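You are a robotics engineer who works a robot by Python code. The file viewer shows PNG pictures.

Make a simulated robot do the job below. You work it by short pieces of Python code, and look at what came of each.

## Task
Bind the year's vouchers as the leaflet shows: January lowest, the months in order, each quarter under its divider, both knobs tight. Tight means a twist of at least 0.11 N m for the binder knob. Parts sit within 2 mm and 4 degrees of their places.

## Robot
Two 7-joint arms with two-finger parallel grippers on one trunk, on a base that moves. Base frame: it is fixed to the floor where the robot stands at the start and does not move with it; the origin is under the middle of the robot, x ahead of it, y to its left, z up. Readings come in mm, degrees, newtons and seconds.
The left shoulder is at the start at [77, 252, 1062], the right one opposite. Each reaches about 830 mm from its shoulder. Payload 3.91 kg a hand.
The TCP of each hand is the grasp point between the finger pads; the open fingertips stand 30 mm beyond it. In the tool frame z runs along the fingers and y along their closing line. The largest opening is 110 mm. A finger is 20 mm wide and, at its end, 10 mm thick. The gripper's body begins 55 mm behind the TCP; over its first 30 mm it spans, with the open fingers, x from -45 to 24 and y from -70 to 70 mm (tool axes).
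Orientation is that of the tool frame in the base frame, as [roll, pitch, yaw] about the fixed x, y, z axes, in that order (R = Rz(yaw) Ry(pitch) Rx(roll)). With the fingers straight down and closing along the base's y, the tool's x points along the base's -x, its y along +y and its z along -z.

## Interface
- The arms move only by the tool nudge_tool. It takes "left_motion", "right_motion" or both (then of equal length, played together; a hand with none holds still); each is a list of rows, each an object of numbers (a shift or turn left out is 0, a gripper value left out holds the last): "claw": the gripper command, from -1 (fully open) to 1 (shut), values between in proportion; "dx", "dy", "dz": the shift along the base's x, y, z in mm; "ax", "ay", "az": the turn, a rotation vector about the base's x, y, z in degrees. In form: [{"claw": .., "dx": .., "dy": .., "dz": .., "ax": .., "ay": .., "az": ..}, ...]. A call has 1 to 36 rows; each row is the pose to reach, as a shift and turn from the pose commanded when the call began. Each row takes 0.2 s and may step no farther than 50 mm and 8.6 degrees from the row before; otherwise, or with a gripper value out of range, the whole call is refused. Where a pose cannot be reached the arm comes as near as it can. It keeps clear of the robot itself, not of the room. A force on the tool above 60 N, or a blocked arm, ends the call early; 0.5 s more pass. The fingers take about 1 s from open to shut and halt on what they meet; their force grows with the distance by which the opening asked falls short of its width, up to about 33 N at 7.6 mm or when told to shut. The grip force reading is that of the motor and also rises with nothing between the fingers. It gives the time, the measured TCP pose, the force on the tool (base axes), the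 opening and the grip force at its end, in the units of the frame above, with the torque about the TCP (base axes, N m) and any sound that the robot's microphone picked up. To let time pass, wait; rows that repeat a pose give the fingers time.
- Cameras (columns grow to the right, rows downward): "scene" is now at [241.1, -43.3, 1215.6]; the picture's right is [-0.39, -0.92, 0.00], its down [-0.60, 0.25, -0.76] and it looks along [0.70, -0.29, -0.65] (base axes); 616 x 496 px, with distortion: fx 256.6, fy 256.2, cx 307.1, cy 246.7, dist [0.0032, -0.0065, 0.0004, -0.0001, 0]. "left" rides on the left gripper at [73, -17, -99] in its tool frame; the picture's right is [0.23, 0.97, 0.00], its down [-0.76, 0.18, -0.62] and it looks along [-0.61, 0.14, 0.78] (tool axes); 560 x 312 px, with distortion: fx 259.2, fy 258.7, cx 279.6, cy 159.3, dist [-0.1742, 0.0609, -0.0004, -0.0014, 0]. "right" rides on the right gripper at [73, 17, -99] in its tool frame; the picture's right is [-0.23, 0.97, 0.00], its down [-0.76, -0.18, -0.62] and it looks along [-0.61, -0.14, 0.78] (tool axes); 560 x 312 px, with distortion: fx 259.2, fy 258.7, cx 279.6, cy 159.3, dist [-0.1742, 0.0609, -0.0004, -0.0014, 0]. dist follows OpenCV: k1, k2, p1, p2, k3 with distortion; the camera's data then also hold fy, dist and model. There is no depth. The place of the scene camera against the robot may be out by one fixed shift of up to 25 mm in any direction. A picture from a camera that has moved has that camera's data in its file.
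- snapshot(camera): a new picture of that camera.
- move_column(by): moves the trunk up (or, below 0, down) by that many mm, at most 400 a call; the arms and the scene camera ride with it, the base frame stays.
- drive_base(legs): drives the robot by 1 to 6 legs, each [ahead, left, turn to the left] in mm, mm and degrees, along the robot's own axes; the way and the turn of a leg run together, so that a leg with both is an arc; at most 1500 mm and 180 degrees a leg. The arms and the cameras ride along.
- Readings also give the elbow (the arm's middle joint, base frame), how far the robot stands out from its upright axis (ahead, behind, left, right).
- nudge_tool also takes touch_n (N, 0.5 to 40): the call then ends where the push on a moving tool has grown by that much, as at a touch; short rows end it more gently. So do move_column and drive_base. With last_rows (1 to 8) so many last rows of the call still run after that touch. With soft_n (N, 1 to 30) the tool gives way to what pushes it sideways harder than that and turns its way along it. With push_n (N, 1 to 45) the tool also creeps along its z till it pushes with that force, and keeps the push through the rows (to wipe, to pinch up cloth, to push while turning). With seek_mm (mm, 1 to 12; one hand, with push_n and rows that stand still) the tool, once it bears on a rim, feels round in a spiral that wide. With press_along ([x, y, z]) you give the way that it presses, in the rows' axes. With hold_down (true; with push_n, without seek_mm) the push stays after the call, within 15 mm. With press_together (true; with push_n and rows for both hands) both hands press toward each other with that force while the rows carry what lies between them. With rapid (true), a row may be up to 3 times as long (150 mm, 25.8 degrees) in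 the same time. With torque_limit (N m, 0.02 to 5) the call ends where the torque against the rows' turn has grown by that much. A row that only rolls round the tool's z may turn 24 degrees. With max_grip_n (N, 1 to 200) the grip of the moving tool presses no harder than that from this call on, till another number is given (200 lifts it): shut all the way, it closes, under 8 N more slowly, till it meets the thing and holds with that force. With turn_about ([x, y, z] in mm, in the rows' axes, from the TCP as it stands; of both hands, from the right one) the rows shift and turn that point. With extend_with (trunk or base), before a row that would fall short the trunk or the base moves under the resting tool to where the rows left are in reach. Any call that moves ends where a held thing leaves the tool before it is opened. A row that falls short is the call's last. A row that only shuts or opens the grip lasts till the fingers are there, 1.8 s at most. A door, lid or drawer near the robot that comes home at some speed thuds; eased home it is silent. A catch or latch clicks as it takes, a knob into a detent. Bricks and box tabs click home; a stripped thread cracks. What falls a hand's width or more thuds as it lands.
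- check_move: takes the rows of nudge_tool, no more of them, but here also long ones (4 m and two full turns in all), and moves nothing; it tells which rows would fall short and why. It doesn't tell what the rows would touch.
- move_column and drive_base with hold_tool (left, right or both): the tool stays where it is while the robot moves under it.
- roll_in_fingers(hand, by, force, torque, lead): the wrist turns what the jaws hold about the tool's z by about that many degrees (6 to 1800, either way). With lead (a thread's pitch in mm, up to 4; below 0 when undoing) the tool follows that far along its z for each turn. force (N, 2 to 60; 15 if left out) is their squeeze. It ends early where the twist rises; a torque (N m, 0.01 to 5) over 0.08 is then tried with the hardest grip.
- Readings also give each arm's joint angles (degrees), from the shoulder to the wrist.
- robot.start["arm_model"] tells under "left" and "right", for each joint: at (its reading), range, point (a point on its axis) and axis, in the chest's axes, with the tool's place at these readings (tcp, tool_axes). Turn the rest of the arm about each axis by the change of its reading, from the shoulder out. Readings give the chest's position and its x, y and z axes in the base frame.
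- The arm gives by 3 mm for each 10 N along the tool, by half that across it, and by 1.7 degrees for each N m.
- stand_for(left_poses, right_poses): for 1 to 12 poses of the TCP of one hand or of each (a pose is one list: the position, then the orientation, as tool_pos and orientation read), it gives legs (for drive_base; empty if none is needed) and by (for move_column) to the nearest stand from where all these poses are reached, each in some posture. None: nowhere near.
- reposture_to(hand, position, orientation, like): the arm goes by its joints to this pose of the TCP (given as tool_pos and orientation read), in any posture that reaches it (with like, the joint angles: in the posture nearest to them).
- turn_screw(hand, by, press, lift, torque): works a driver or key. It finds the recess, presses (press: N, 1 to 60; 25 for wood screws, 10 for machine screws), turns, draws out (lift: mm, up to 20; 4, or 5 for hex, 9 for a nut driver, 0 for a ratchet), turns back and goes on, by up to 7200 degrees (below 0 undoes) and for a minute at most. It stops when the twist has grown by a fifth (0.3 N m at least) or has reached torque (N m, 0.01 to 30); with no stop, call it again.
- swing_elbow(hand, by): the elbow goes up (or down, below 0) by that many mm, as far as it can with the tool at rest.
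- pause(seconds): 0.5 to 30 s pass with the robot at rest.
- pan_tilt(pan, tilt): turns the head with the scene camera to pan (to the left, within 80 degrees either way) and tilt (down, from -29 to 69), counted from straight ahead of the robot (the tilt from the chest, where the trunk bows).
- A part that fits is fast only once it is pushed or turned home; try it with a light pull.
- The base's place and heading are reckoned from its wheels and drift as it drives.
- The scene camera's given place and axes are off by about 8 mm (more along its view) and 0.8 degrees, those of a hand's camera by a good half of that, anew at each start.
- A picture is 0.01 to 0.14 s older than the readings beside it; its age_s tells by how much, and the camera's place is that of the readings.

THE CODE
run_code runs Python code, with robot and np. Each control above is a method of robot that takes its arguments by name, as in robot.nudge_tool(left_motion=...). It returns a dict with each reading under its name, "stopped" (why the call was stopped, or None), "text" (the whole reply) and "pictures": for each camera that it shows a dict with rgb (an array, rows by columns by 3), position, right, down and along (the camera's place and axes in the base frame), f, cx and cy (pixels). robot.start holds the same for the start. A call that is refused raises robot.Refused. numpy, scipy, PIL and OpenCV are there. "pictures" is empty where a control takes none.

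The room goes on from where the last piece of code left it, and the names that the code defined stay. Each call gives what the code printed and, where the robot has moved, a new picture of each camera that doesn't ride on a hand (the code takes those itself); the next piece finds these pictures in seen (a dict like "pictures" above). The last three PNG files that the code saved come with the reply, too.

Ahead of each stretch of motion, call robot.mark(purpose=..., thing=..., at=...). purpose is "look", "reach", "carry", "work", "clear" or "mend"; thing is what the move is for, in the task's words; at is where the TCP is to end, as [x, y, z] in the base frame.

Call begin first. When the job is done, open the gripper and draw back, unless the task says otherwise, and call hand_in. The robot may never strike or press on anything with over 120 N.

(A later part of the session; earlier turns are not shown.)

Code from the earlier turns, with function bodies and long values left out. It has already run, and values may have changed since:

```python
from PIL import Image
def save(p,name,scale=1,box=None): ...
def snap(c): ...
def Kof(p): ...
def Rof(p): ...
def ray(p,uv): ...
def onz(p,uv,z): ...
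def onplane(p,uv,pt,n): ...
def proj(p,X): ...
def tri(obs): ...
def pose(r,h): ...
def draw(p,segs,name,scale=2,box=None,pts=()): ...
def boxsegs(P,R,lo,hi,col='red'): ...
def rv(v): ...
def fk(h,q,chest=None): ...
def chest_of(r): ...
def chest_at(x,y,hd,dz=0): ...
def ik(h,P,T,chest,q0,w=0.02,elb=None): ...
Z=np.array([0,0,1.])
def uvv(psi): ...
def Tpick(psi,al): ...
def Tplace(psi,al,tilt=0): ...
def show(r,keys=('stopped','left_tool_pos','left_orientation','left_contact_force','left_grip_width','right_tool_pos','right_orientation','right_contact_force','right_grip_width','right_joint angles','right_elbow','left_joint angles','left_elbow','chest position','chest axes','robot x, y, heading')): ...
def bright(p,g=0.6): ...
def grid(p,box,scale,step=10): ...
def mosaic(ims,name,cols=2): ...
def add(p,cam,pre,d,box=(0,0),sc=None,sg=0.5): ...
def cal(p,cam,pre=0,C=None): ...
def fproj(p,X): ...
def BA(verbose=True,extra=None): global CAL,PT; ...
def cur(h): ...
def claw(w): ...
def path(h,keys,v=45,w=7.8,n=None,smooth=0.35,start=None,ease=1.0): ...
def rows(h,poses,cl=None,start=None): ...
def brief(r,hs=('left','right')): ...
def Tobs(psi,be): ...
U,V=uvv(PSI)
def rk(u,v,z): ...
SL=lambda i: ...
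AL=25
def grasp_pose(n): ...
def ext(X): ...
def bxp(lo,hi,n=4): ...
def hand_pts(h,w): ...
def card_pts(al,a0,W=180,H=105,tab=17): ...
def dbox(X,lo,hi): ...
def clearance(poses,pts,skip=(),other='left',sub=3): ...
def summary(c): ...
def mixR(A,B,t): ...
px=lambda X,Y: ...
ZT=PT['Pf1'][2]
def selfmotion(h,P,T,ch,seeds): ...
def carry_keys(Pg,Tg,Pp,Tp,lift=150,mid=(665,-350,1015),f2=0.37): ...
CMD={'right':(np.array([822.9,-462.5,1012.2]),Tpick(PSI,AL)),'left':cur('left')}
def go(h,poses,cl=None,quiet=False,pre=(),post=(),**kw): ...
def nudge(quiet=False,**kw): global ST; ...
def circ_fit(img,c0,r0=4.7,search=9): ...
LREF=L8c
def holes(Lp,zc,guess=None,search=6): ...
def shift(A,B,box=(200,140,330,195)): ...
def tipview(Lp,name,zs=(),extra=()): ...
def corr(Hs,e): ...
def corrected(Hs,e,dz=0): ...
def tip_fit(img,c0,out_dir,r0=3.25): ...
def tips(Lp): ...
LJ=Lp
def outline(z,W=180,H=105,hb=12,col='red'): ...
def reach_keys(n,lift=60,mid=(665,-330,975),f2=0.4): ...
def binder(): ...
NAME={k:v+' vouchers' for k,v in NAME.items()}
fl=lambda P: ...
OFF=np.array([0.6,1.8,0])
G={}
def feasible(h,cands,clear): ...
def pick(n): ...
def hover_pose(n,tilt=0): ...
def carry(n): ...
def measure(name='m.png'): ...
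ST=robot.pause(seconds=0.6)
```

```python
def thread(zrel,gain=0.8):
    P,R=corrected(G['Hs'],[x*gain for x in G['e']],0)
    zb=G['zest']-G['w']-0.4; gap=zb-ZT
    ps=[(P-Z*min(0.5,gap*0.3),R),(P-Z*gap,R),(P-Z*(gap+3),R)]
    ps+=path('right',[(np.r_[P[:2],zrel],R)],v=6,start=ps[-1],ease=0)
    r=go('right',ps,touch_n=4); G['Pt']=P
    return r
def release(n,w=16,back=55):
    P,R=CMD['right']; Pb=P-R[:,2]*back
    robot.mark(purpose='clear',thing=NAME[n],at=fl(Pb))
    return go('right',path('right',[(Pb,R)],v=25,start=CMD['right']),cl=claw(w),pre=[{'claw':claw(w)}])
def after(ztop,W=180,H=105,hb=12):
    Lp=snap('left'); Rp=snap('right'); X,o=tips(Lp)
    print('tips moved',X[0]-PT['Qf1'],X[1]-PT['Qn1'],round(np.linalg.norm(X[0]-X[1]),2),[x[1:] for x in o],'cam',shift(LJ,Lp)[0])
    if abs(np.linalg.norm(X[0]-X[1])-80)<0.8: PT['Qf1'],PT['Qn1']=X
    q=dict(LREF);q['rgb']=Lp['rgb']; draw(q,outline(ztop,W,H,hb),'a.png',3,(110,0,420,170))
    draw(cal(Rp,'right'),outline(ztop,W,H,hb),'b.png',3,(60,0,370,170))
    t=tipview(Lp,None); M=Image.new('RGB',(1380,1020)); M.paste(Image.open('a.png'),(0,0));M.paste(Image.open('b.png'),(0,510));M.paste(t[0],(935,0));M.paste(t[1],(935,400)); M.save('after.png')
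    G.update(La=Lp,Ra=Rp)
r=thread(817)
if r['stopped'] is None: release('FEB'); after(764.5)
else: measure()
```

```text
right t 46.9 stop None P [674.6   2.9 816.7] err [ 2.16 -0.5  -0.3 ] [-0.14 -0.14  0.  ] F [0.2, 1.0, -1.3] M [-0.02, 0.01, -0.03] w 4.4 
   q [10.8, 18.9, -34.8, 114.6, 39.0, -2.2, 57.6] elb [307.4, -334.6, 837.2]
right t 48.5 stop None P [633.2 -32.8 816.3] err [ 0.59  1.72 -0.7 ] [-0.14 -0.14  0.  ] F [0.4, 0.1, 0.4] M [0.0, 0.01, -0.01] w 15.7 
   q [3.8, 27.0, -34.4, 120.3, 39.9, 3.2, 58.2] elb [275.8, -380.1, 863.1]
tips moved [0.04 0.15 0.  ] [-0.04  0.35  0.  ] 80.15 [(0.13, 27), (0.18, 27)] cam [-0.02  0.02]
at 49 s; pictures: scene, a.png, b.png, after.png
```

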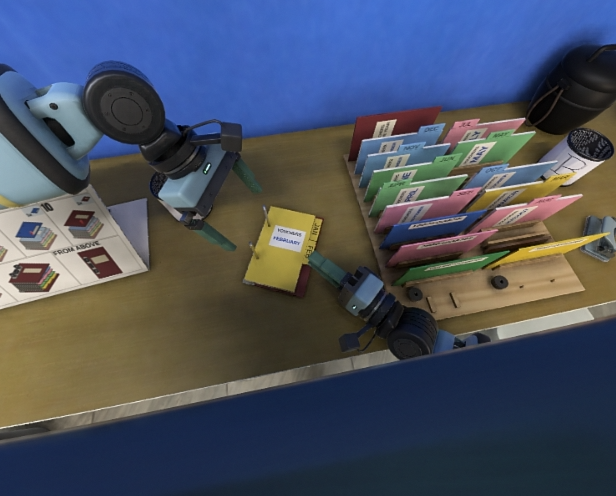

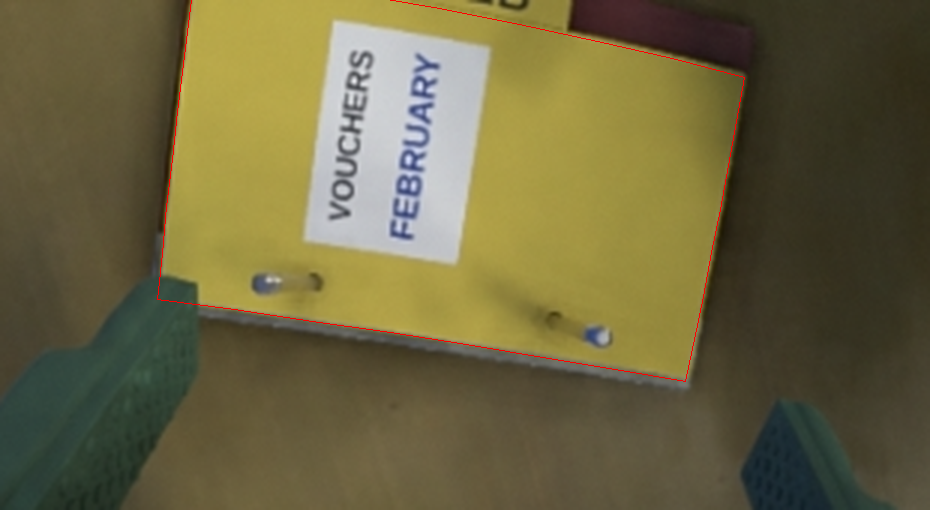

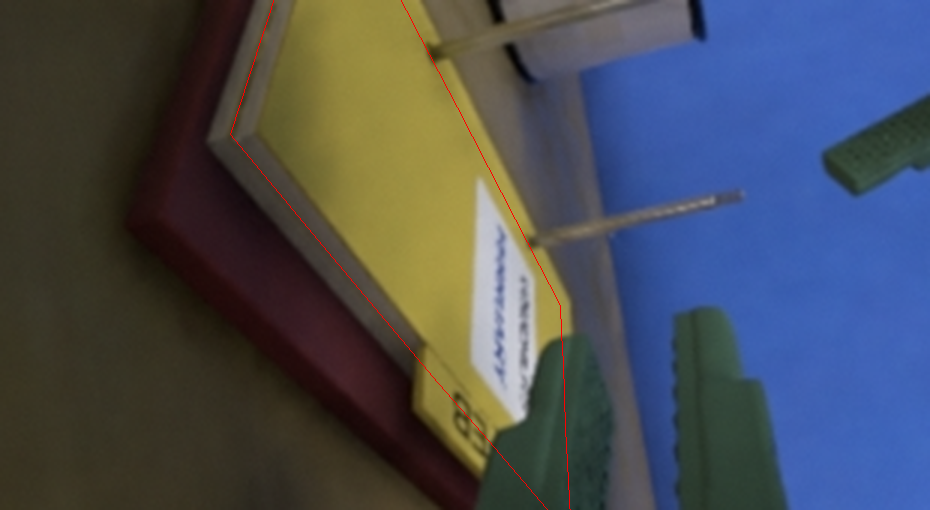

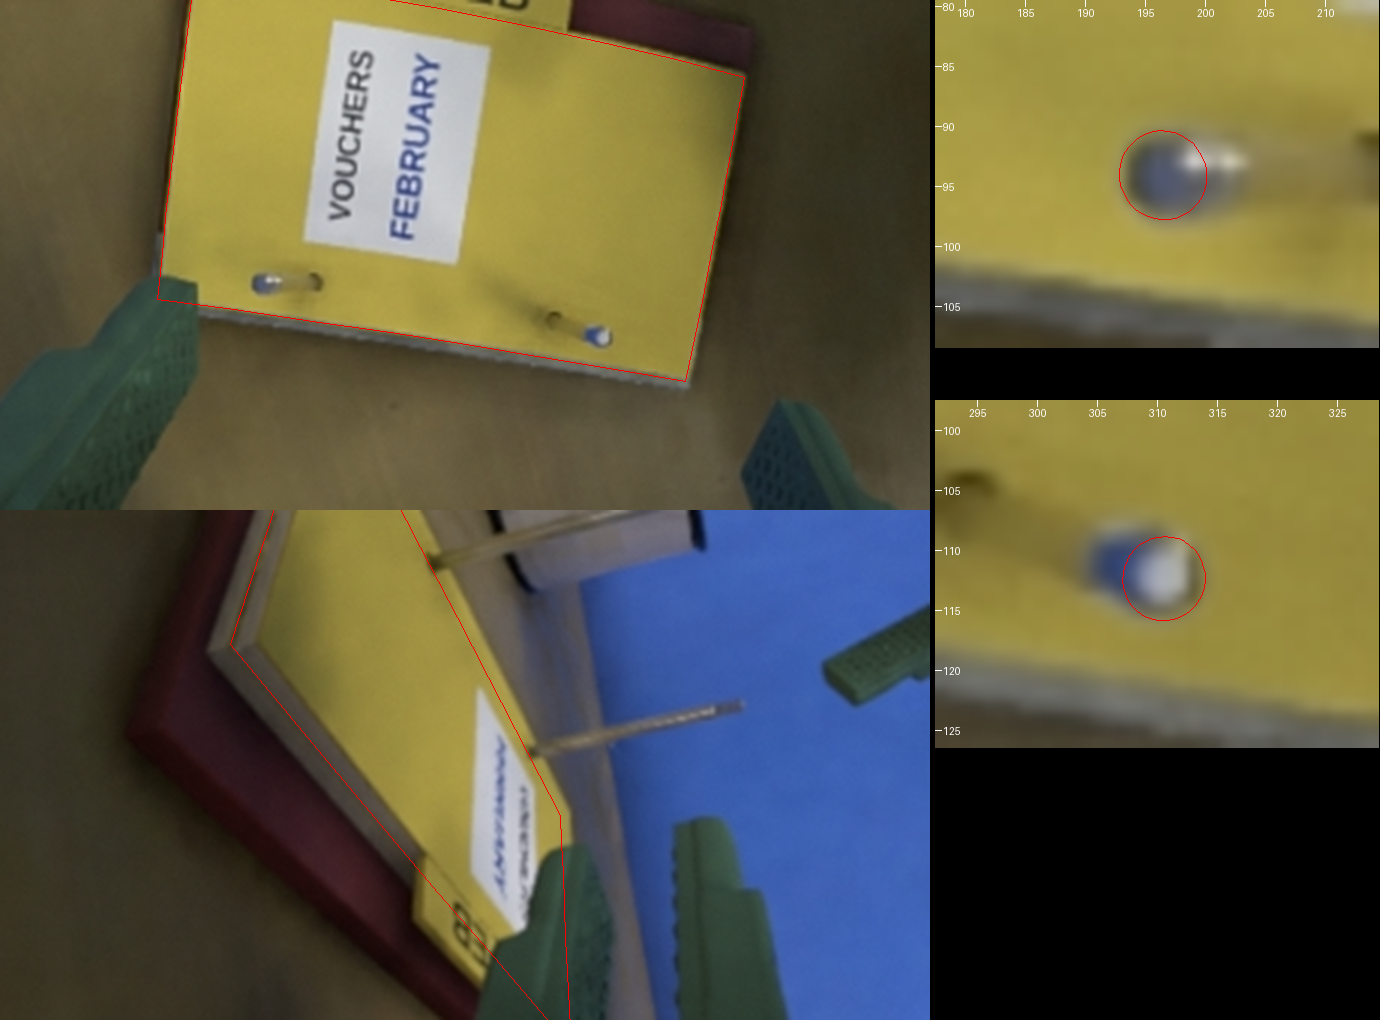

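```python
import io
def drawim(*a,**k):
    b=io.BytesIO(); b.name='x.bmp'; draw(a[0],a[1],b,*a[2:],**k); b.seek(0); return Image.open(b).copy()
def after(ztop,W=180,H=105,hb=12,name='after.png'):
    Lp=snap('left'); Rp=snap('right'); X,o=tips(Lp)
    print('tips moved',X[0]-PT['Qf1'],X[1]-PT['Qn1'],round(np.linalg.norm(X[0]-X[1]),2),[x[1:] for x in o],'cam',shift(LJ,Lp)[0])
    if abs(np.linalg.norm(X[0]-X[1])-80)<0.8: PT['Qf1'],PT['Qn1']=X
    q=dict(LREF);q['rgb']=Lp['rgb']; a=drawim(q,outline(ztop,W,H,hb),2.5,(110,0,420,150))
    b=drawim(bright(Rp,0.8),[],2.5,(60,0,370,170))
    t=tipview(Lp,None); M=Image.new('RGB',(1224,800)); M.paste(a,(0,0));M.paste(b,(0,375));M.paste(t[0],(780,0));M.paste(t[1],(780,400)); M.save(name)
    G.update(La=Lp,Ra=Rp)
def measure(name='m.png'):
    Lp=snap('left'); zc=cur('right')[0][2]+G['w']/2-1.9
    Hs,e,zest,out=holes(Lp,zc,search=8)
    print('holes e',e,'z',round(zest,1),'vs',round(zc,1),[(round(float(o[1]),2),round(o[2],2),o[3]) for o in out],'cam shift',shift(LJ,Lp)[0])
    G['view']=tipview(Lp,name,(zest,)); G.update(Hs=Hs,e=e,zest=zest,zc=zc,L=Lp,ok=all(o[2]<0.4 and 3.9<o[1]<5.2 for o in out) and abs(zest-zc)<3)
def seat(n,zrel,ztop,name='after.png',**kw):
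    global OFF
    measure(None)
    for k in range(2):
        if G['ok'] and max(np.linalg.norm(x) for x in G['e'])>2.0:
            go('right',[corrected(G['Hs'],[x*0.85 for x in G['e']],-0.7)]); measure(None)
    if not G['ok']:
        mosaic(G['view'],'m.png'); print('UNSURE'); return False
    r=thread(zrel)
    if r['stopped'] is not None or np.linalg.norm(r['right_contact_force'])>5:
        measure(); print('TOUCH'); return False
    d=G['Pt']-G['Pp']; OFF=OFF+0.4*np.r_[d[:2],0]
    release(n,**kw); after(ztop,name=name); return True
pick('MAR'); carry('MAR'); seat('MAR',817,769)
```

```text
right t 54.6 stop None P [ 738.1 -468.5  860. ] err [-0.39 -0.04 -1.5 ] [-0.1  -0.01 -0.  ] F [0.4, 0.6, 0.1] M [0.04, -0.14, -0.07] w 4.5 
   q [74.6, 80.9, -63.8, 85.5, -69.1, 75.4, 87.1] elb [448.3, -555.0, 1109.9]
{'n': 'MAR', 'dv': np.float64(-0.014906183200045315), 'dz': np.float64(-1.5), 'w': 4.5, 'Pp': array([672.71,   2.07, 851.34]), 'Hs': [array([757.02,  66.06, 850.04]), array([682.3 ,  94.65, 850.04])], 'e': [array([ 1.5 , -0.23]), array([1.59, 0.01])], 'zest': np.float64(850.0441911826665), 'zc': np.float64(851.5), 'L': {'position': array([ 725. ,   76.3, 1027.5]), 'right': array([-0.98,  0.2 ,  0.1 ]), 'down': array([0.22, 0.94, 0.25]), 'along': array([-0.04,  0.26, -0.96]), 'f': 259.2, 'cx': 279.6, 'cy': 159.3, 'fy': 258.7, 'dist': array([-0.17,  0.06, -0.  , -0.  ,  0.  ]), 'model': 'radial', 'age_s': 0.118, 'rgb': array([[[ 96,  88,  61],
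        [ 95,  87,  60],
        [ 94,  86,  60],
        ...,
        [152, 148, 131],
        [153, 149, 131],
        [154, 149, 131]],

       [[ 95,  87,  61],
        [ 93,  85,  59],
        [ 92,  83,  58],
        ...,
        [155, 150, 133],
        [154, 149, 132],
        [153, 148, 130]],

       [[ 93,  85,  59],
        [ 93,  84,  58],
        [ 92,  83,  58],
        ...,
        [154, 149, 133],
        [154, 149, 132],
        [153, 148, 130]],

       ...,

       [[ 76,  96, 113],
        [ 76,  95, 113],
        [ 76,  95, 112],
        ...,
        [152, 128,  96],
        [149, 125,  93],
        [147, 123,  91]],

       [[ 77,  96, 113],
        [ 77,  96, 113],
        [ 77,  96, 112],
        ...,
        [156, 133, 101],
        [153, 130,  97],
        [152, 129,  95]],

       [[ 77,  96, 112],
        [ 77,  95, 112],
        [ 77,  95, 113],
        ...,
        [154, 131,  98],
        [156, 134, 100],
        [154, 132,  98]]], shape=(312, 560, 3), dtype=uint8)}, 'ok': np.True_, 'Pt': array([672.44,   3.4 , 850.34]), 'La': {'position': array([ 724.9,   76.3, 1027.5]), 'right': array([-0.98,  0.2 ,  0.1 ]), 'down': array([0.22, 0.94, 0.25]), 'along': array([-0.04,  0.26, -0.96]), 'f': 259.2, 'cx': 279.6, 'cy': 159.3, 'fy': 258.7, 'dist': array([-0.17,  0.06, -0.  , -0.  ,  0.  ]), 'model': 'radial', 'age_s': 0.112, 'rgb': array([[[ 94,  85,  59],
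        [ 91,  83,  57],
        [ 93,  84,  58],
        ...,
        [151, 146, 128],
        [152, 147, 129],
        [151, 147, 129]],

       [[ 95,  85,  59],
        [ 95,  85,  59],
        [ 94,  85,  58],
        ...,
        [153, 149, 131],
        [153, 149, 132],
        [151, 146, 129]],

       [[ 95,  85,  59],
        [ 95,  85,  59],
        [ 94,  84,  58],
        ...,
        [153, 149, 132],
        [153, 149, 131],
        [150, 146, 128]],

       ...,

       [[ 75,  94, 110],
        [ 73,  91, 109],
        [ 73,  91, 109],
        ...,
        [150, 127,  95],
        [146, 124,  92],
        [144, 121,  89]],

       [[ 75,  94, 110],
        [ 75,  93, 110],
        [ 74,  93, 110],
        ...,
        [153, 131,  99],
        [152, 130,  97],
        [150, 128,  95]],

       [[ 75,  94, 110],
        [ 74,  94, 109],
        [ 73,  94, 110],
        ...,
        [151, 130,  98],
        [153, 132,  99],
        [154, 132,  98]]], shape=(312, 560, 3), dtype=uint8)}, 'Ra': {'position': array([510.3, -50.4, 833.8]), 'right': array([ 0.16, -0.16,  0.97]), 'down': array([ 0.07, -0.98, -0.18]), 'along': array([ 0.99,  0.1 , -0.14]), 'f': 259.2, 'cx': 279.6, 'cy': 159.3, 'fy': 258.7, 'dist': array([-0.17,  0.06, -0.  , -0.  ,  0.  ]), 'model': 'radial', 'age_s': 0.083, 'rgb': array([[[ 49,  48,  34],
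        [ 51,  48,  35],
        [ 51,  49,  35],
        ...,
        [ 79, 122, 220],
        [ 80, 124, 221],
        [ 79, 123, 219]],

       [[ 50,  48,  34],
        [ 50,  48,  34],
        [ 50,  48,  35],
        ...,
        [ 80, 123, 220],
        [ 80, 124, 221],
        [ 80, 124, 220]],

       [[ 48,  46,  33],
        [ 49,  47,  34],
        [ 50,  49,  35],
        ...,
        [ 80, 124, 220],
        [ 80, 123, 220],
        [ 80, 124, 221]],

       ...,

       [[ 52,  44,  23],
        [ 53,  44,  23],
        [ 51,  43,  22],
        ...,
        [ 78, 120, 214],
        [ 78, 120, 214],
        [ 76, 118, 213]],

       [[ 52,  43,  23],
        [ 52,  43,  22],
        [ 53,  44,  23],
        ...,
        [ 79, 120, 213],
        [ 78, 120, 214],
        [ 78, 120, 215]],

       [[ 53,  44,  24],
        [ 52,  43,  23],
        [ 52,  43,  22],
        ...,
        [ 78, 120, 213],
        [ 79, 120, 213],
        [ 80, 120, 215]]], shape=(312, 560, 3), dtype=uint8)}}
right t 60.7 stop None P [674.2   1.9 851.3] err [ 1.56 -0.85 -0.09] [-0.07 -0.07  0.14] F [0.5, 0.7, -0.4] M [-0.07, 0.01, 0.0] w 4.4 
   q [10.0, 18.0, -32.6, 120.9, 26.6, -8.9, 69.8] elb [301.1, -328.9, 836.6]
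holes e [array([-0.36,  1.33]), array([-0.19,  1.75])] z 850.7 vs 851.6 [(4.67, 0.11, 36), (4.42, 0.2, 36)] cam shift [0.12 0.09]
right t 62.9 stop None P [672.9   4.3 816.5] err [ 0.9   0.04 -0.5 ] [ 0.14 -0.15  0.06] F [-0.8, 0.5, -0.9] M [-0.05, 0.04, -0.01] w 4.4 
   q [10.8, 19.0, -35.3, 114.4, 27.2, -1.5, 69.3] elb [303.6, -330.7, 840.3]
right t 64.5 stop None P [631.8 -34.7 816.1] err [-0.26 -1.14 -0.9 ] [ 0.14 -0.   -0.14] F [0.7, -1.0, -0.2] M [0.01, 0.01, 0.03] w 15.7 
   q [3.2, 26.4, -33.8, 120.2, 28.1, 3.2, 69.6] elb [274.6, -376.2, 859.5]
tips moved [-0.02 -0.07  0.  ] [-0.01 -0.01  0.  ] 80.16 [(0.13, 27), (0.16, 27)] cam [0.03 0.09]
at 65 s; pictures: scene, after.png
```

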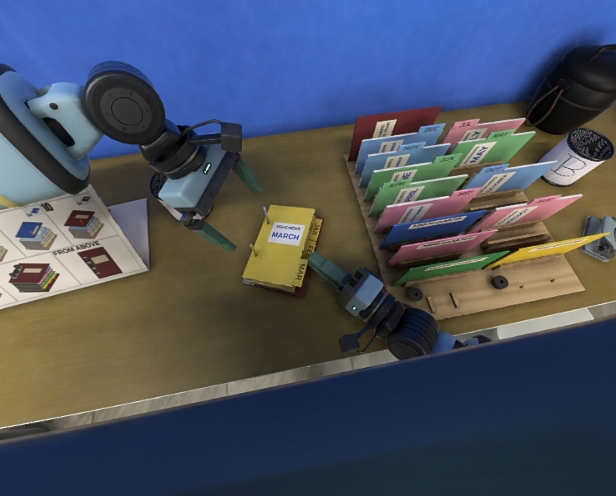

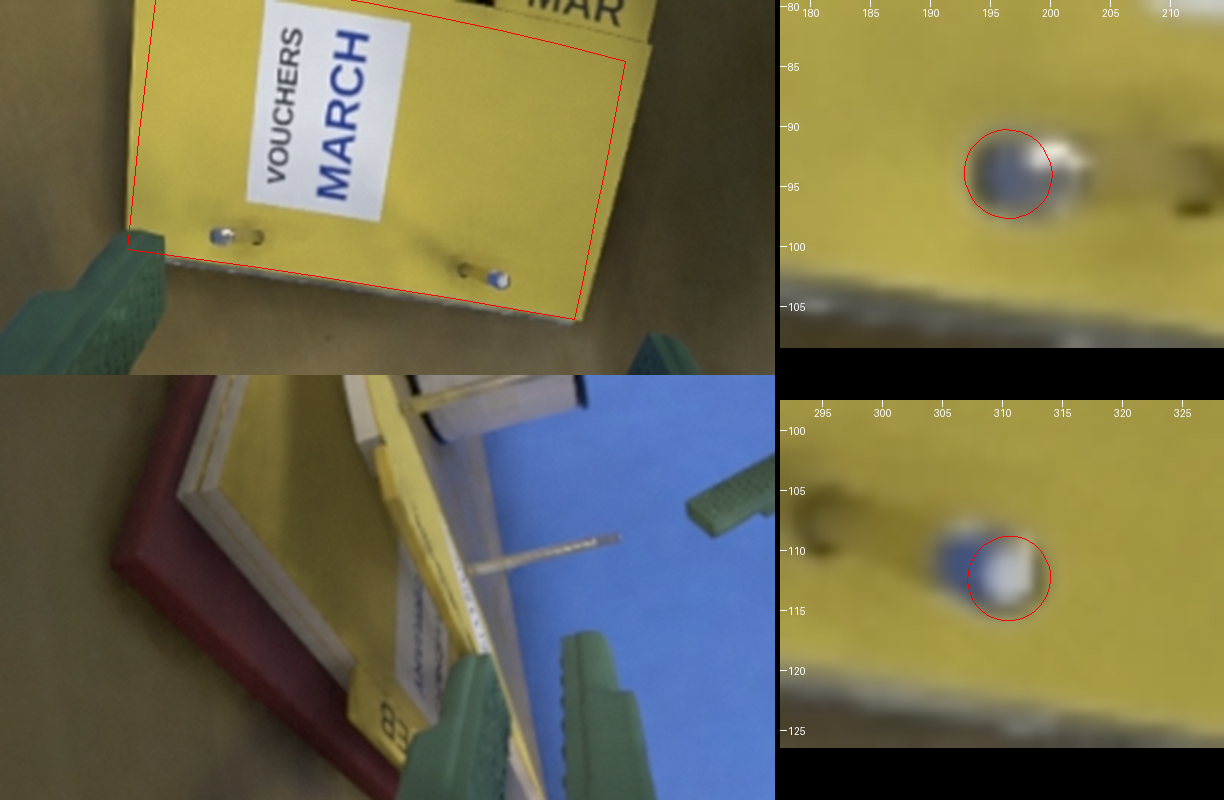

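```python
after(769); save(bright(G['Ra'],0.7),'r.png',4,(80,0,380,220))
```

```text
tips moved [ 0.01 -0.    0.  ] [-0.01 -0.02  0.  ] 80.17 [(0.14, 27), (0.14, 27)] cam [0.03 0.18]
at 65 s; pictures: after.png, r.png
```

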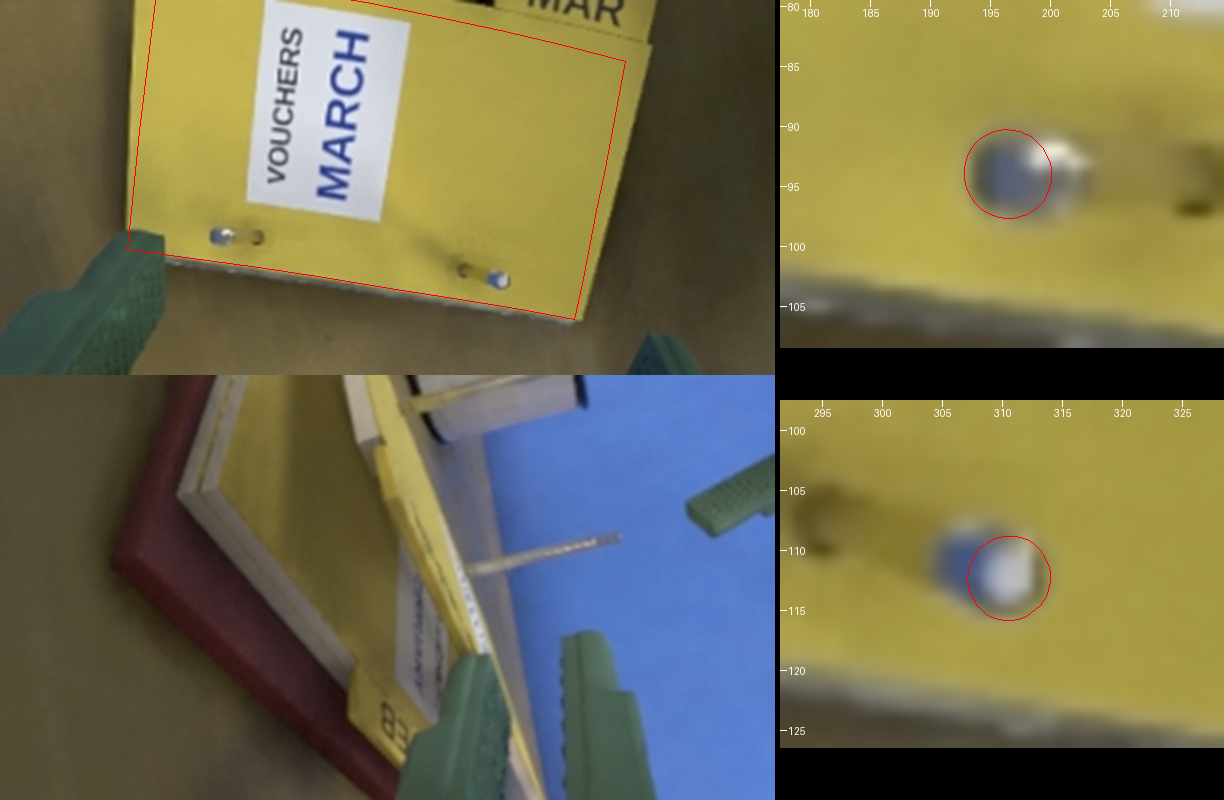

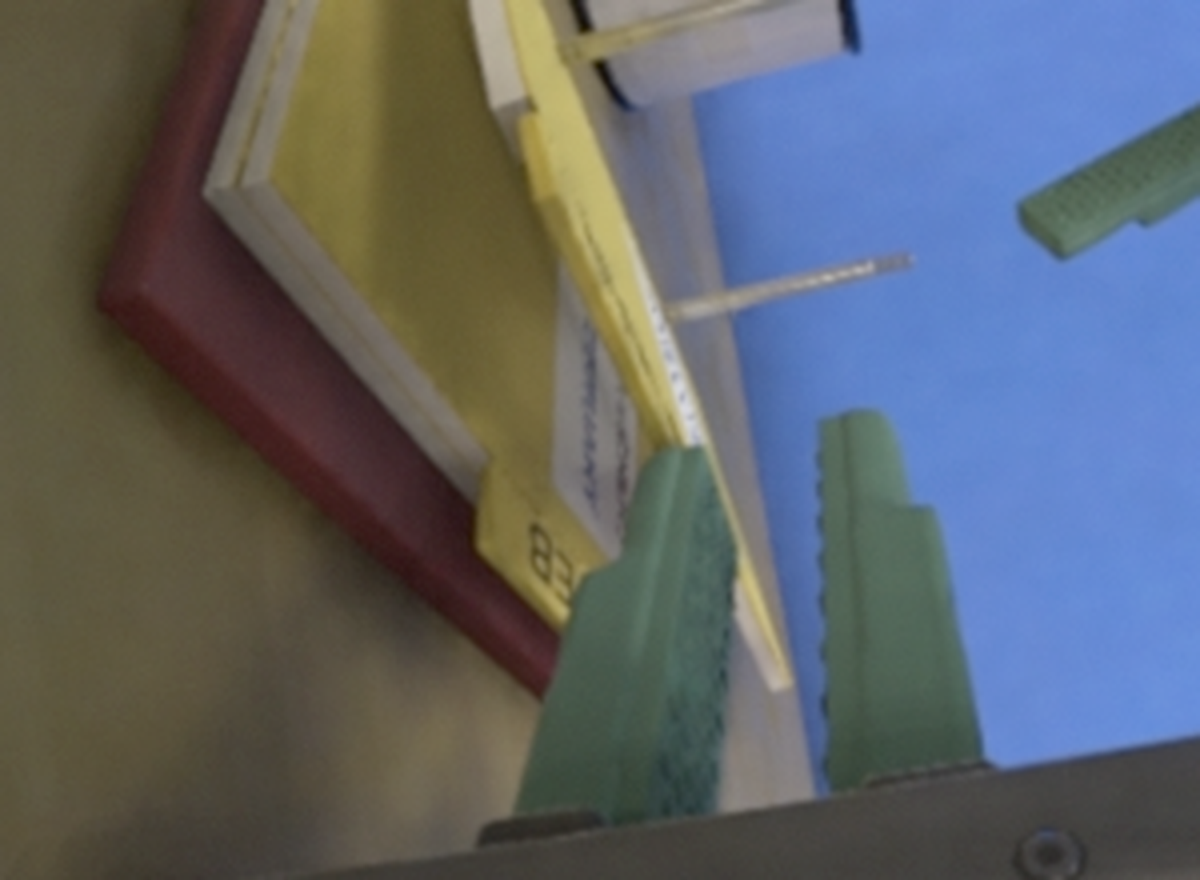

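```python
P,R=CMD['right']; Pb=P-R[:,2]*14
robot.mark(purpose='clear',thing=NAME['MAR'],at=fl(Pb))
go('right',[(Pb,R)],post=[{}]); after(769)
```

```text
right t 65.1 stop None P [622.8 -42.5 816.5] err [ 0.91  0.69 -0.5 ] [ 0.14 -0.   -0.14] F [-0.4, -0.1, -0.2] M [0.02, -0.02, 0.01] w 15.7 
   q [1.3, 28.2, -33.4, 121.2, 28.3, 4.7, 69.7] elb [265.2, -384.6, 866.9]
tips moved [0.11 0.28 0.  ] [0.03 0.1  0.  ] 80.18 [(0.13, 27), (0.16, 27)] cam [-0.04  0.36]
at 65 s; pictures: scene, after.png
```

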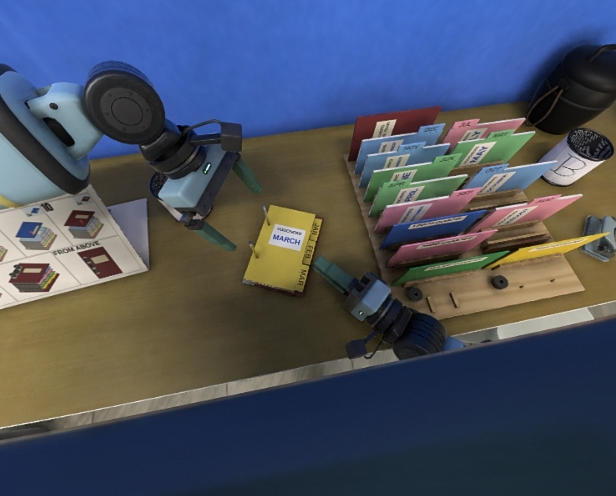

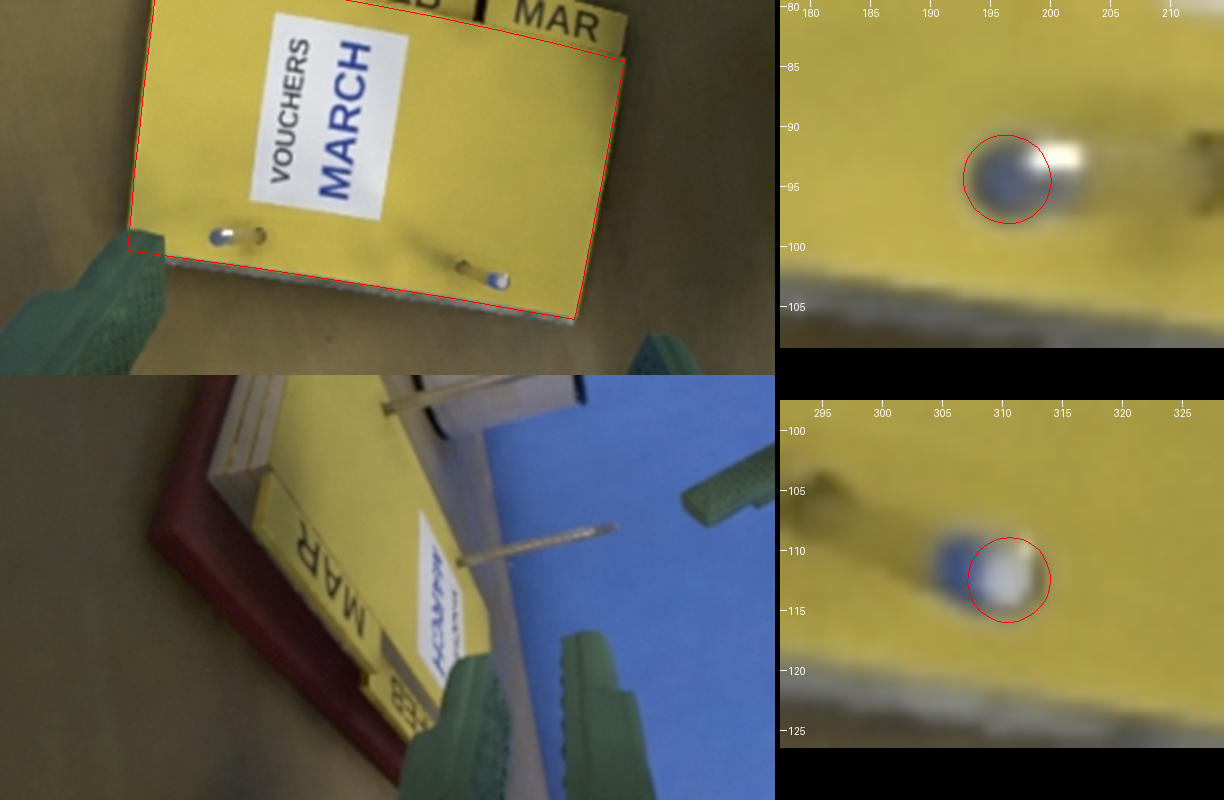

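```python
def pick(n):
    Pg,Tg=grasp_pose(n)
    def cands():
        for mid,f2 in [((665,-330,975),0.4),((650,-380,985),0.35),((640,-420,990),0.3),((700,-330,990),0.5),((640,-300,990),0.55)]:
            m=np.array(mid,float)
            if Pg[1]>-300 and mid[1]==-330: m[:2]=(min(690,Pg[0]+40),-215); f2=0.42
            yield (mid,f2),path('right',reach_keys(n,mid=m,f2=f2),start=CMD['right'],smooth=0.4)
    def clear(p):
        s=summary(clearance(p,hand_pts('right',26))); return True if s['rack'][0]>=6 and s['post'][0]>15 and s['other'][0]>15 else s
    pr=feasible('right',cands(),clear)
    robot.mark(purpose='reach',thing=NAME[n],at=fl(Pg))
    r=go('right',pr,cl=claw(26),post=[{},{'claw':1}])
    P,R=cur('right'); G.clear(); G.update(n=n,dv=float((P-Pg)@V),dz=float((P-Pg)[2]),w=r['right_grip_width']); print(G,r['right_grasp_force'])
    assert r['stopped'] is None and 0.3<r['right_grip_width']<7 and np.linalg.norm(r['right_contact_force'])<10
def release(n,w=16,back=None):
    back=back or (68 if NAME[n].endswith('vouchers') else 52)
    P,R=CMD['right']; Pb=P-R[:,2]*back
    robot.mark(purpose='clear',thing=NAME[n],at=fl(Pb))
    return go('right',path('right',[(Pb,R)],v=25,start=CMD['right']),cl=claw(w),pre=[{'claw':claw(w)}],quiet=True)
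pick('Q1'); carry('Q1'); seat('Q1',817,770.5)
```

```text
right t 70.8 stop None P [ 614.1 -475.4  860.5] err [ 0.92  0.94 -1.  ] [ 0.01 -0.09  0.06] F [-0.1, 0.6, 0.0] M [0.01, -0.04, -0.03] w 1.7 
   q [53.5, 103.8, -62.0, 106.9, -56.5, 56.5, 78.3] elb [363.5, -565.1, 1207.7]
{'n': 'Q1', 'dv': 0.8847338122797584, 'dz': -1.0, 'w': 1.7} 32.4
right t 76.1 stop None P [674.3   3.5 849.3] err [ 1.23  0.66 -0.69] [-0.07 -0.07  0.42] F [0.4, -0.2, -1.2] M [0.01, 0.0, 0.03] w 1.7 
   q [11.5, 20.0, -34.8, 120.3, 13.6, -7.6, 84.1] elb [309.6, -336.7, 839.5]
holes e [array([ 0.98, -0.76]), array([1.27, 0.01])] z 847.7 vs 848.2 [(4.42, 0.1, 36), (4.74, 0.41, 33)] cam shift [0.07 0.19]
UNSURE
at 76 s; pictures: scene, m.png
```

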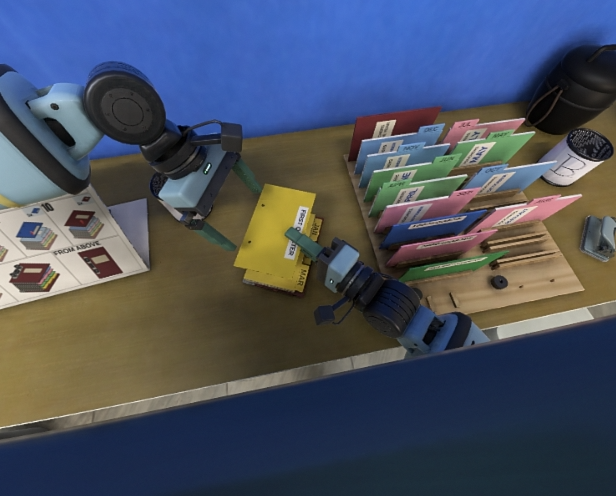

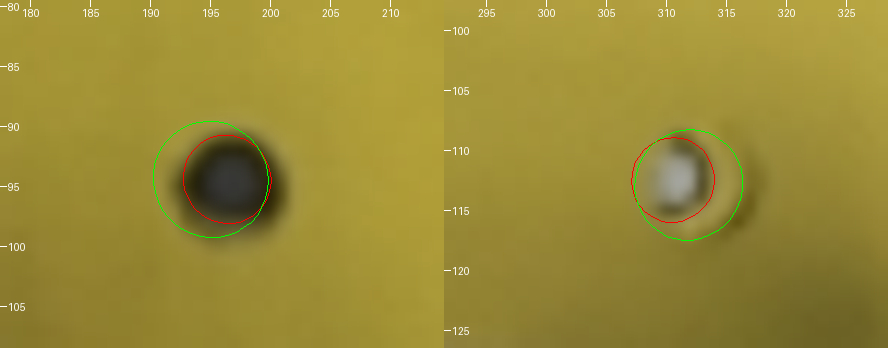

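```python
r=thread(817)
if r['stopped'] is None: release('Q1'); after(771)
else: measure()
```

```text
right t 78.2 stop None P [675.    3.5 816.9] err [ 1.83  0.47 -0.1 ] [ 0.07 -0.07  0.21] F [-0.6, 0.4, -0.9] M [-0.01, -0.01, 0.01] w 1.7 
   q [11.3, 19.6, -35.7, 114.1, 13.7, -1.2, 83.4] elb [311.0, -338.4, 836.8]
tips moved [-0.09 -0.29  0.  ] [-0.11 -0.12  0.  ] 80.26 [(0.14, 27), (0.15, 27)] cam [0.01 0.24]
at 80 s; pictures: scene, after.png
```

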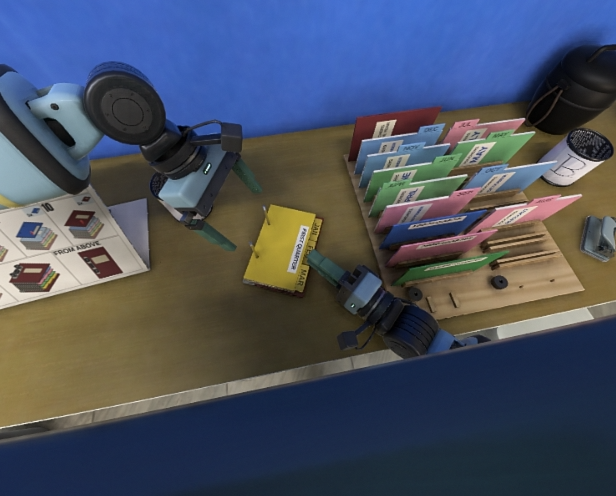

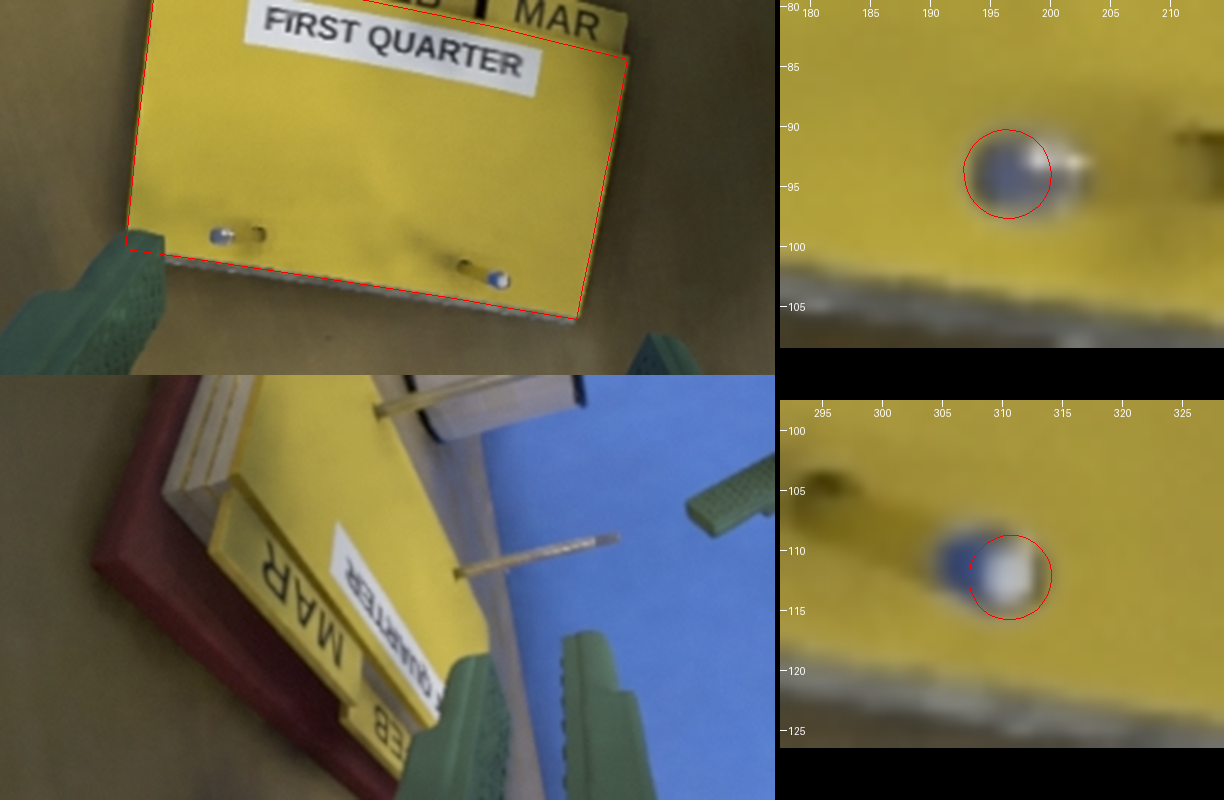

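```python
TOP=771.0
def do(n,name='after.png'):
    global TOP
    th=2.0 if n[0]=='Q' else 4.65
    w=16 if TOP<790 else th+7
    zrel=max(817,TOP+w/2+14.5+2.5)
    pick(n); carry(n)
    ok=seat(n,zrel,TOP+th,name=name,w=w)
    if ok: TOP+=th
    return ok
do('APR')
```

```text
right t 86.2 stop None P [ 768.3 -268.5  860. ] err [ 0.51 -0.68 -1.5 ] [-0.1  -0.01 -0.  ] F [2.0, -0.6, 0.7] M [0.02, -0.03, 0.0] w 4.1 
   q [125.4, 62.9, -124.6, 102.7, -65.9, 50.8, 114.8] elb [548.4, -512.0, 1167.7]
{'n': 'APR', 'dv': -0.7058341873310143, 'dz': -1.5, 'w': 4.1} 33.0
right t 92.2 stop None P [672.6   1.6 849.1] err [ 0.69 -1.85 -2.09] [0.14 0.14 0.03] F [-0.4, 0.8, -1.2] M [-0.04, 0.03, -0.02] w 4.1 
   q [11.2, 20.2, -35.0, 120.8, 8.8, -7.5, 89.3] elb [309.8, -341.4, 838.3]
holes e [array([1.18, 2.51]), array([1.2 , 2.58])] z 849.3 vs 849.2 [(4.64, 0.16, 36), (4.59, 0.12, 36)] cam shift [0.1  0.28]
right t 92.8 stop None P [673.6   5.5 848.4] err [ 0.74 -0.16 -2.09] [0.14 0.14 0.07] F [0.4, -0.4, -0.8] M [-0.05, 0.06, -0.01] w 4.1 
   q [11.5, 19.8, -35.2, 120.3, 8.7, -7.5, 89.1] elb [311.8, -338.7, 838.5]
holes e [array([0.17, 0.16]), array([0.18, 0.2 ])] z 848.5 vs 848.6 [(4.64, 0.22, 36), (4.79, 0.23, 36)] cam shift [0.06 0.15]
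NOTE ["stopped in row 5 (right hand): the force on the tool changed by as much as was asked; the commanded pose now lies on the row's line, as far along as the tool got"]
right t 94.3 stop stopped in row 5 (right hand): the force on the tool changed by as much as was asked; the commanded pose now lies on the row's line, as far along as the tool got P [672.4   5.4 845.5] err [-0.56 -0.43 28.5 ] [0.21 0.07 0.1 ] F [0.0, -0.7, 0.0] M [-0.02, 0.0, 0.03] w 4.1 
   q [11.3, 19.6, -35.3, 119.8, 8.8, -6.9, 88.8] elb [312.1, -337.7, 839.9]
holes e [array([ 0.47, -0.78]), array([ 0.45, -0.83])] z 844.7 vs 845.6 [(4.49, 0.21, 36), (4.73, 0.35, 36)] cam shift [0.07 0.04]
TOUCH
at 94 s; pictures: scene, m.png
```

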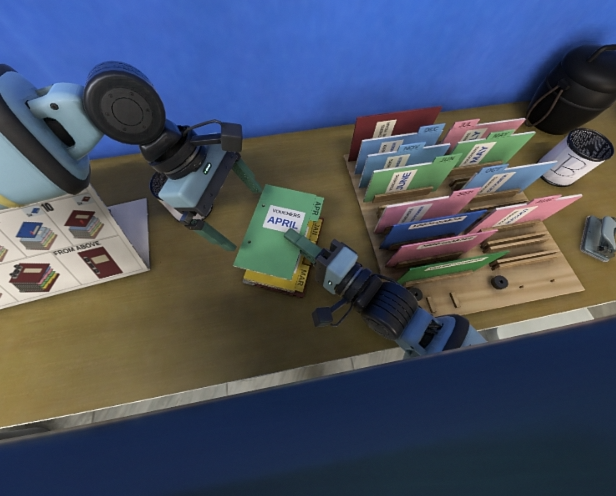

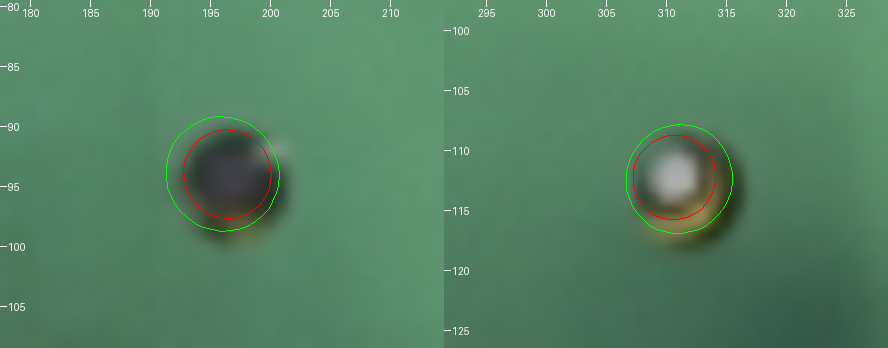

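```python
CMD['right']=(np.r_[G['Pt'][:2],cur('right')[0][2]+0.5],Tplace(binder()[1],AL) if False else CMD['right'][1])
P,R=CMD['right']; d=np.r_[(G['e'][0]+G['e'][1])/2,0]
P=P+d
ps=[(P,R),(P-Z*1.5,R),(P-Z*4,R)]; ps+=path('right',[(np.r_[P[:2],817],R)],v=6,start=ps[-1],ease=0)
r=go('right',ps,touch_n=4)
if r['stopped'] is None: release('APR'); TOP+=4.65; after(TOP)
else: measure()
```

```text
right t 96.3 stop None P [674.    5.3 818.7] err [0.58 0.27 1.7 ] [0. 0. 0.] F [0.3, 0.2, -0.8] M [0.01, 0.04, 0.01] w 4.1 
   q [11.8, 19.9, -36.2, 114.5, 9.3, -1.8, 88.4] elb [310.7, -333.1, 839.4]
tips moved [ 0.01 -0.02  0.  ] [ 0.86 -0.66  0.  ] 79.24 [(0.21, 27), (0.24, 27)] cam [0.09 0.32]
at 98 s; pictures: scene, after.png
```

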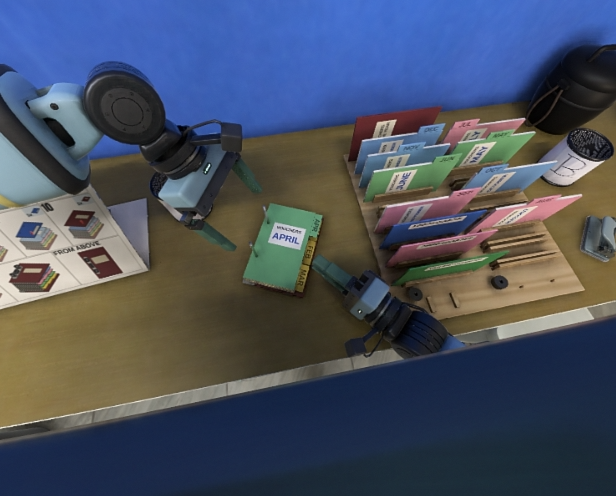

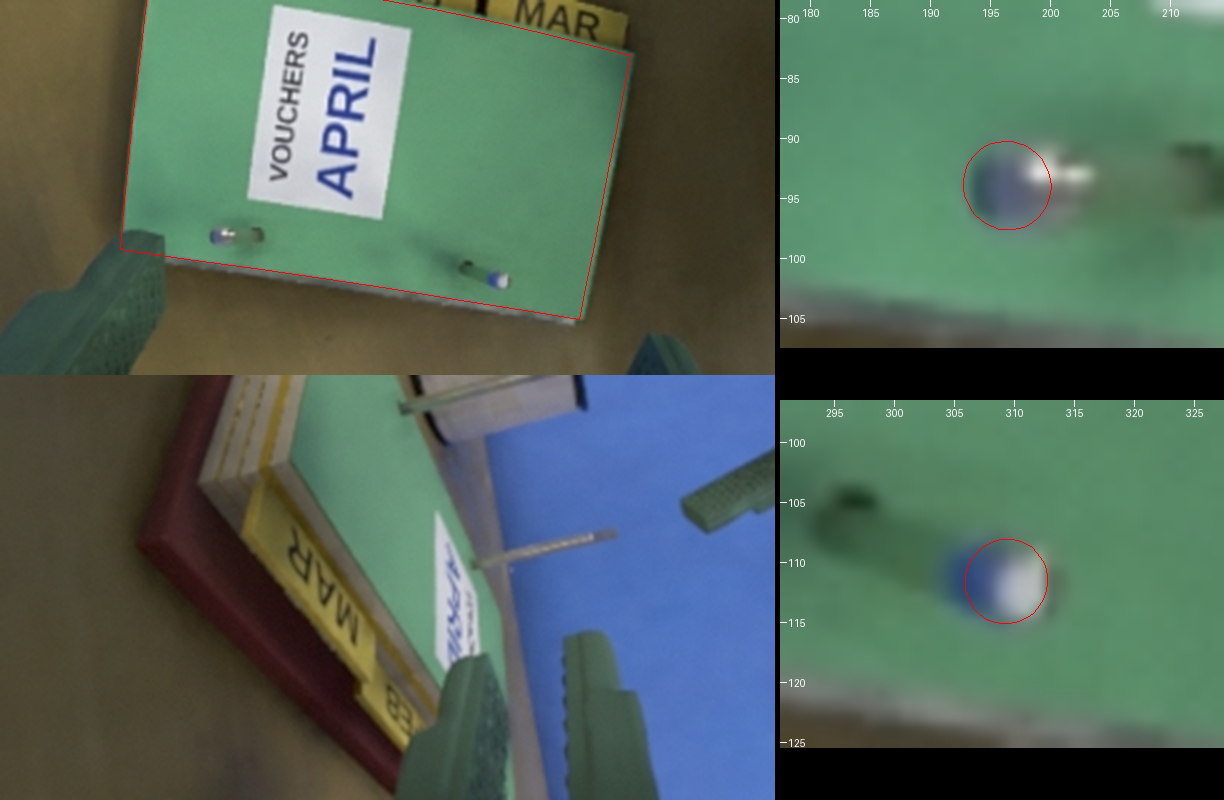

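```python
PT['Qf1']=onz(LREF,(196.6,94.1),ZT); PT['Qn1']=onz(LREF,(310.6,112.2),ZT); print(np.linalg.norm(PT['Qf1']-PT['Qn1']))
def white_c(Lp):
    g=fproj(LREF,PT['Qn1'])[0]; x0,y0=int(round(g[0])),int(round(g[1])); I=Lp['rgb'][y0-6:y0+7,x0-6:x0+7].astype(float).min(2)
    w=np.clip(I-(I.max()+np.median(I))/2,0,None); yy,xx=np.mgrid[-6:7,-6:7]; return np.array([x0+(w*xx).sum()/w.sum(),y0+(w*yy).sum()/w.sum()])
print(white_c(LJ),white_c(G['La']))
def after(ztop,W=180,H=105,hb=12,name='after.png'):
    Lp=snap('left'); Rp=snap('right'); X,o=tips(Lp)
    print('tips px: far',o[0][0]-fproj(LREF,PT['Qf1'])[0],'near',white_c(Lp)-fproj(LREF,PT['Qn1'])[0],'cam',shift(LJ,Lp)[0])
    q=dict(LREF);q['rgb']=Lp['rgb']; a=drawim(q,outline(ztop,W,H,hb),2.5,(110,0,420,150))
    b=drawim(bright(Rp,0.8),[],2.5,(60,0,370,170))
    t=tipview(Lp,None); M=Image.new('RGB',(1224,800)); M.paste(a,(0,0));M.paste(b,(0,375));M.paste(t[0],(780,0));M.paste(t[1],(780,400)); M.save(name)
    G.update(La=Lp,Ra=Rp)
def thread(zrel,gain=0.8,gap=None):
    P,R=corrected(G['Hs'],[x*gain for x in G['e']],0)
    if gap is None: gap=max(G['zest']-G['w']-ZT+1.5,1.5)
    ps=[(P-Z*min(0.7,gap*0.2),R),(P-Z*gap,R),(P-Z*(gap+2.5),R)]
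    if ps[-1][0][2]>zrel+1: ps+=path('right',[(np.r_[P[:2],zrel],R)],v=6,start=ps[-1],ease=0)
    r=go('right',ps,touch_n=4); G['Pt']=P
    if r['stopped'] is not None: CMD['right']=(np.r_[P[:2],cur('right')[0][2]],R)
    return r
def seat(n,zrel,ztop,name='after.png',**kw):
    global OFF
    measure(None)
    if G['ok'] and max(np.linalg.norm(x) for x in G['e'])>2.0:
        go('right',[corrected(G['Hs'],[x*0.8 for x in G['e']],-1.5)],quiet=True); measure(None)
    if not G['ok']:
        mosaic(G['view'],'m.png'); print('UNSURE'); return False
    r=thread(zrel)
    if r['stopped'] is not None:
        measure(None)
        if G['ok'] and G['zest']>ZT-1 and max(np.linalg.norm(x) for x in G['e'])>0.5: r=thread(zrel,gain=1,gap=1.5)
    if r['stopped'] is not None or np.linalg.norm(r['right_contact_force'])>5:
        measure(); print('TOUCH'); return False
    d=G['Pt']-G['Pp']; OFF=OFF+0.4*np.r_[d[:2],0]
    release(n,**kw); after(ztop,name=name); return True
_m=measure
def measure(name='m.png'):
    Lp=snap('left'); zc=cur('right')[0][2]+G['w']/2-2.0
    Hs,e,zest,out=holes(Lp,zc,search=8)
    print('holes e',e,'z',round(zest,1),'vs',round(zc,1),[(round(float(o[1]),2),round(o[2],2),o[3]) for o in out])
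    G['view']=tipview(Lp,name,(zest,)); G.update(Hs=Hs,e=e,zest=zest,zc=zc,L=Lp,ok=all(o[2]<0.5 and 3.9<o[1]<5.2 for o in out) and abs(zest-zc)<3)
OFF=OFF+np.array([0.2,0.6,0]); print(OFF)
do('MAY')
```

```text
80.07149181816548
[310.79 111.85] [311.03 112.15]
[0.54 3.   0.  ]
right t 103.4 stop None P [ 866.2 -460.7  864.1] err [ 2.41 -0.12  2.6 ] [-0.1  -0.01  0.2 ] F [-0.9, -0.3, 0.0] M [0.03, 0.07, -0.04] w 4.8 
   q [81.2, 50.7, -41.4, 47.7, -94.7, 95.8, 78.9] elb [573.6, -467.4, 1047.4]
{'n': 'MAY', 'dv': -0.27376325316456407, 'dz': 2.6000000000000227, 'w': 4.8} 32.8
right t 108.6 stop None P [672.    1.2 850.5] err [ 0.54  0.   -1.04] [-0.35 -0.06  0.15] F [-0.4, 0.8, -1.6] M [-0.03, 0.02, -0.02] w 4.8 
   q [10.8, 19.9, -34.3, 120.9, 15.0, -7.8, 82.5] elb [310.5, -338.4, 838.2]
holes e [array([-0.56,  0.83]), array([-0.39,  1.27])] z 851.0 vs 850.9 [(4.66, 0.11, 36), (4.39, 0.23, 36)]
right t 110.8 stop None P [672.3   3.4 818.3] err [1.68 1.07 1.3 ] [-0.29 -0.13 -0.01] F [-0.6, 0.5, -0.8] M [-0.01, 0.01, -0.05] w 4.8 
   q [10.8, 19.7, -35.5, 114.9, 15.0, -1.8, 81.7] elb [308.3, -336.9, 838.7]
tips px: far [-0.2  -0.27] near [ 0.43 -0.21] cam [0.07 0.23]
at 112 s; pictures: scene, after.png
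```

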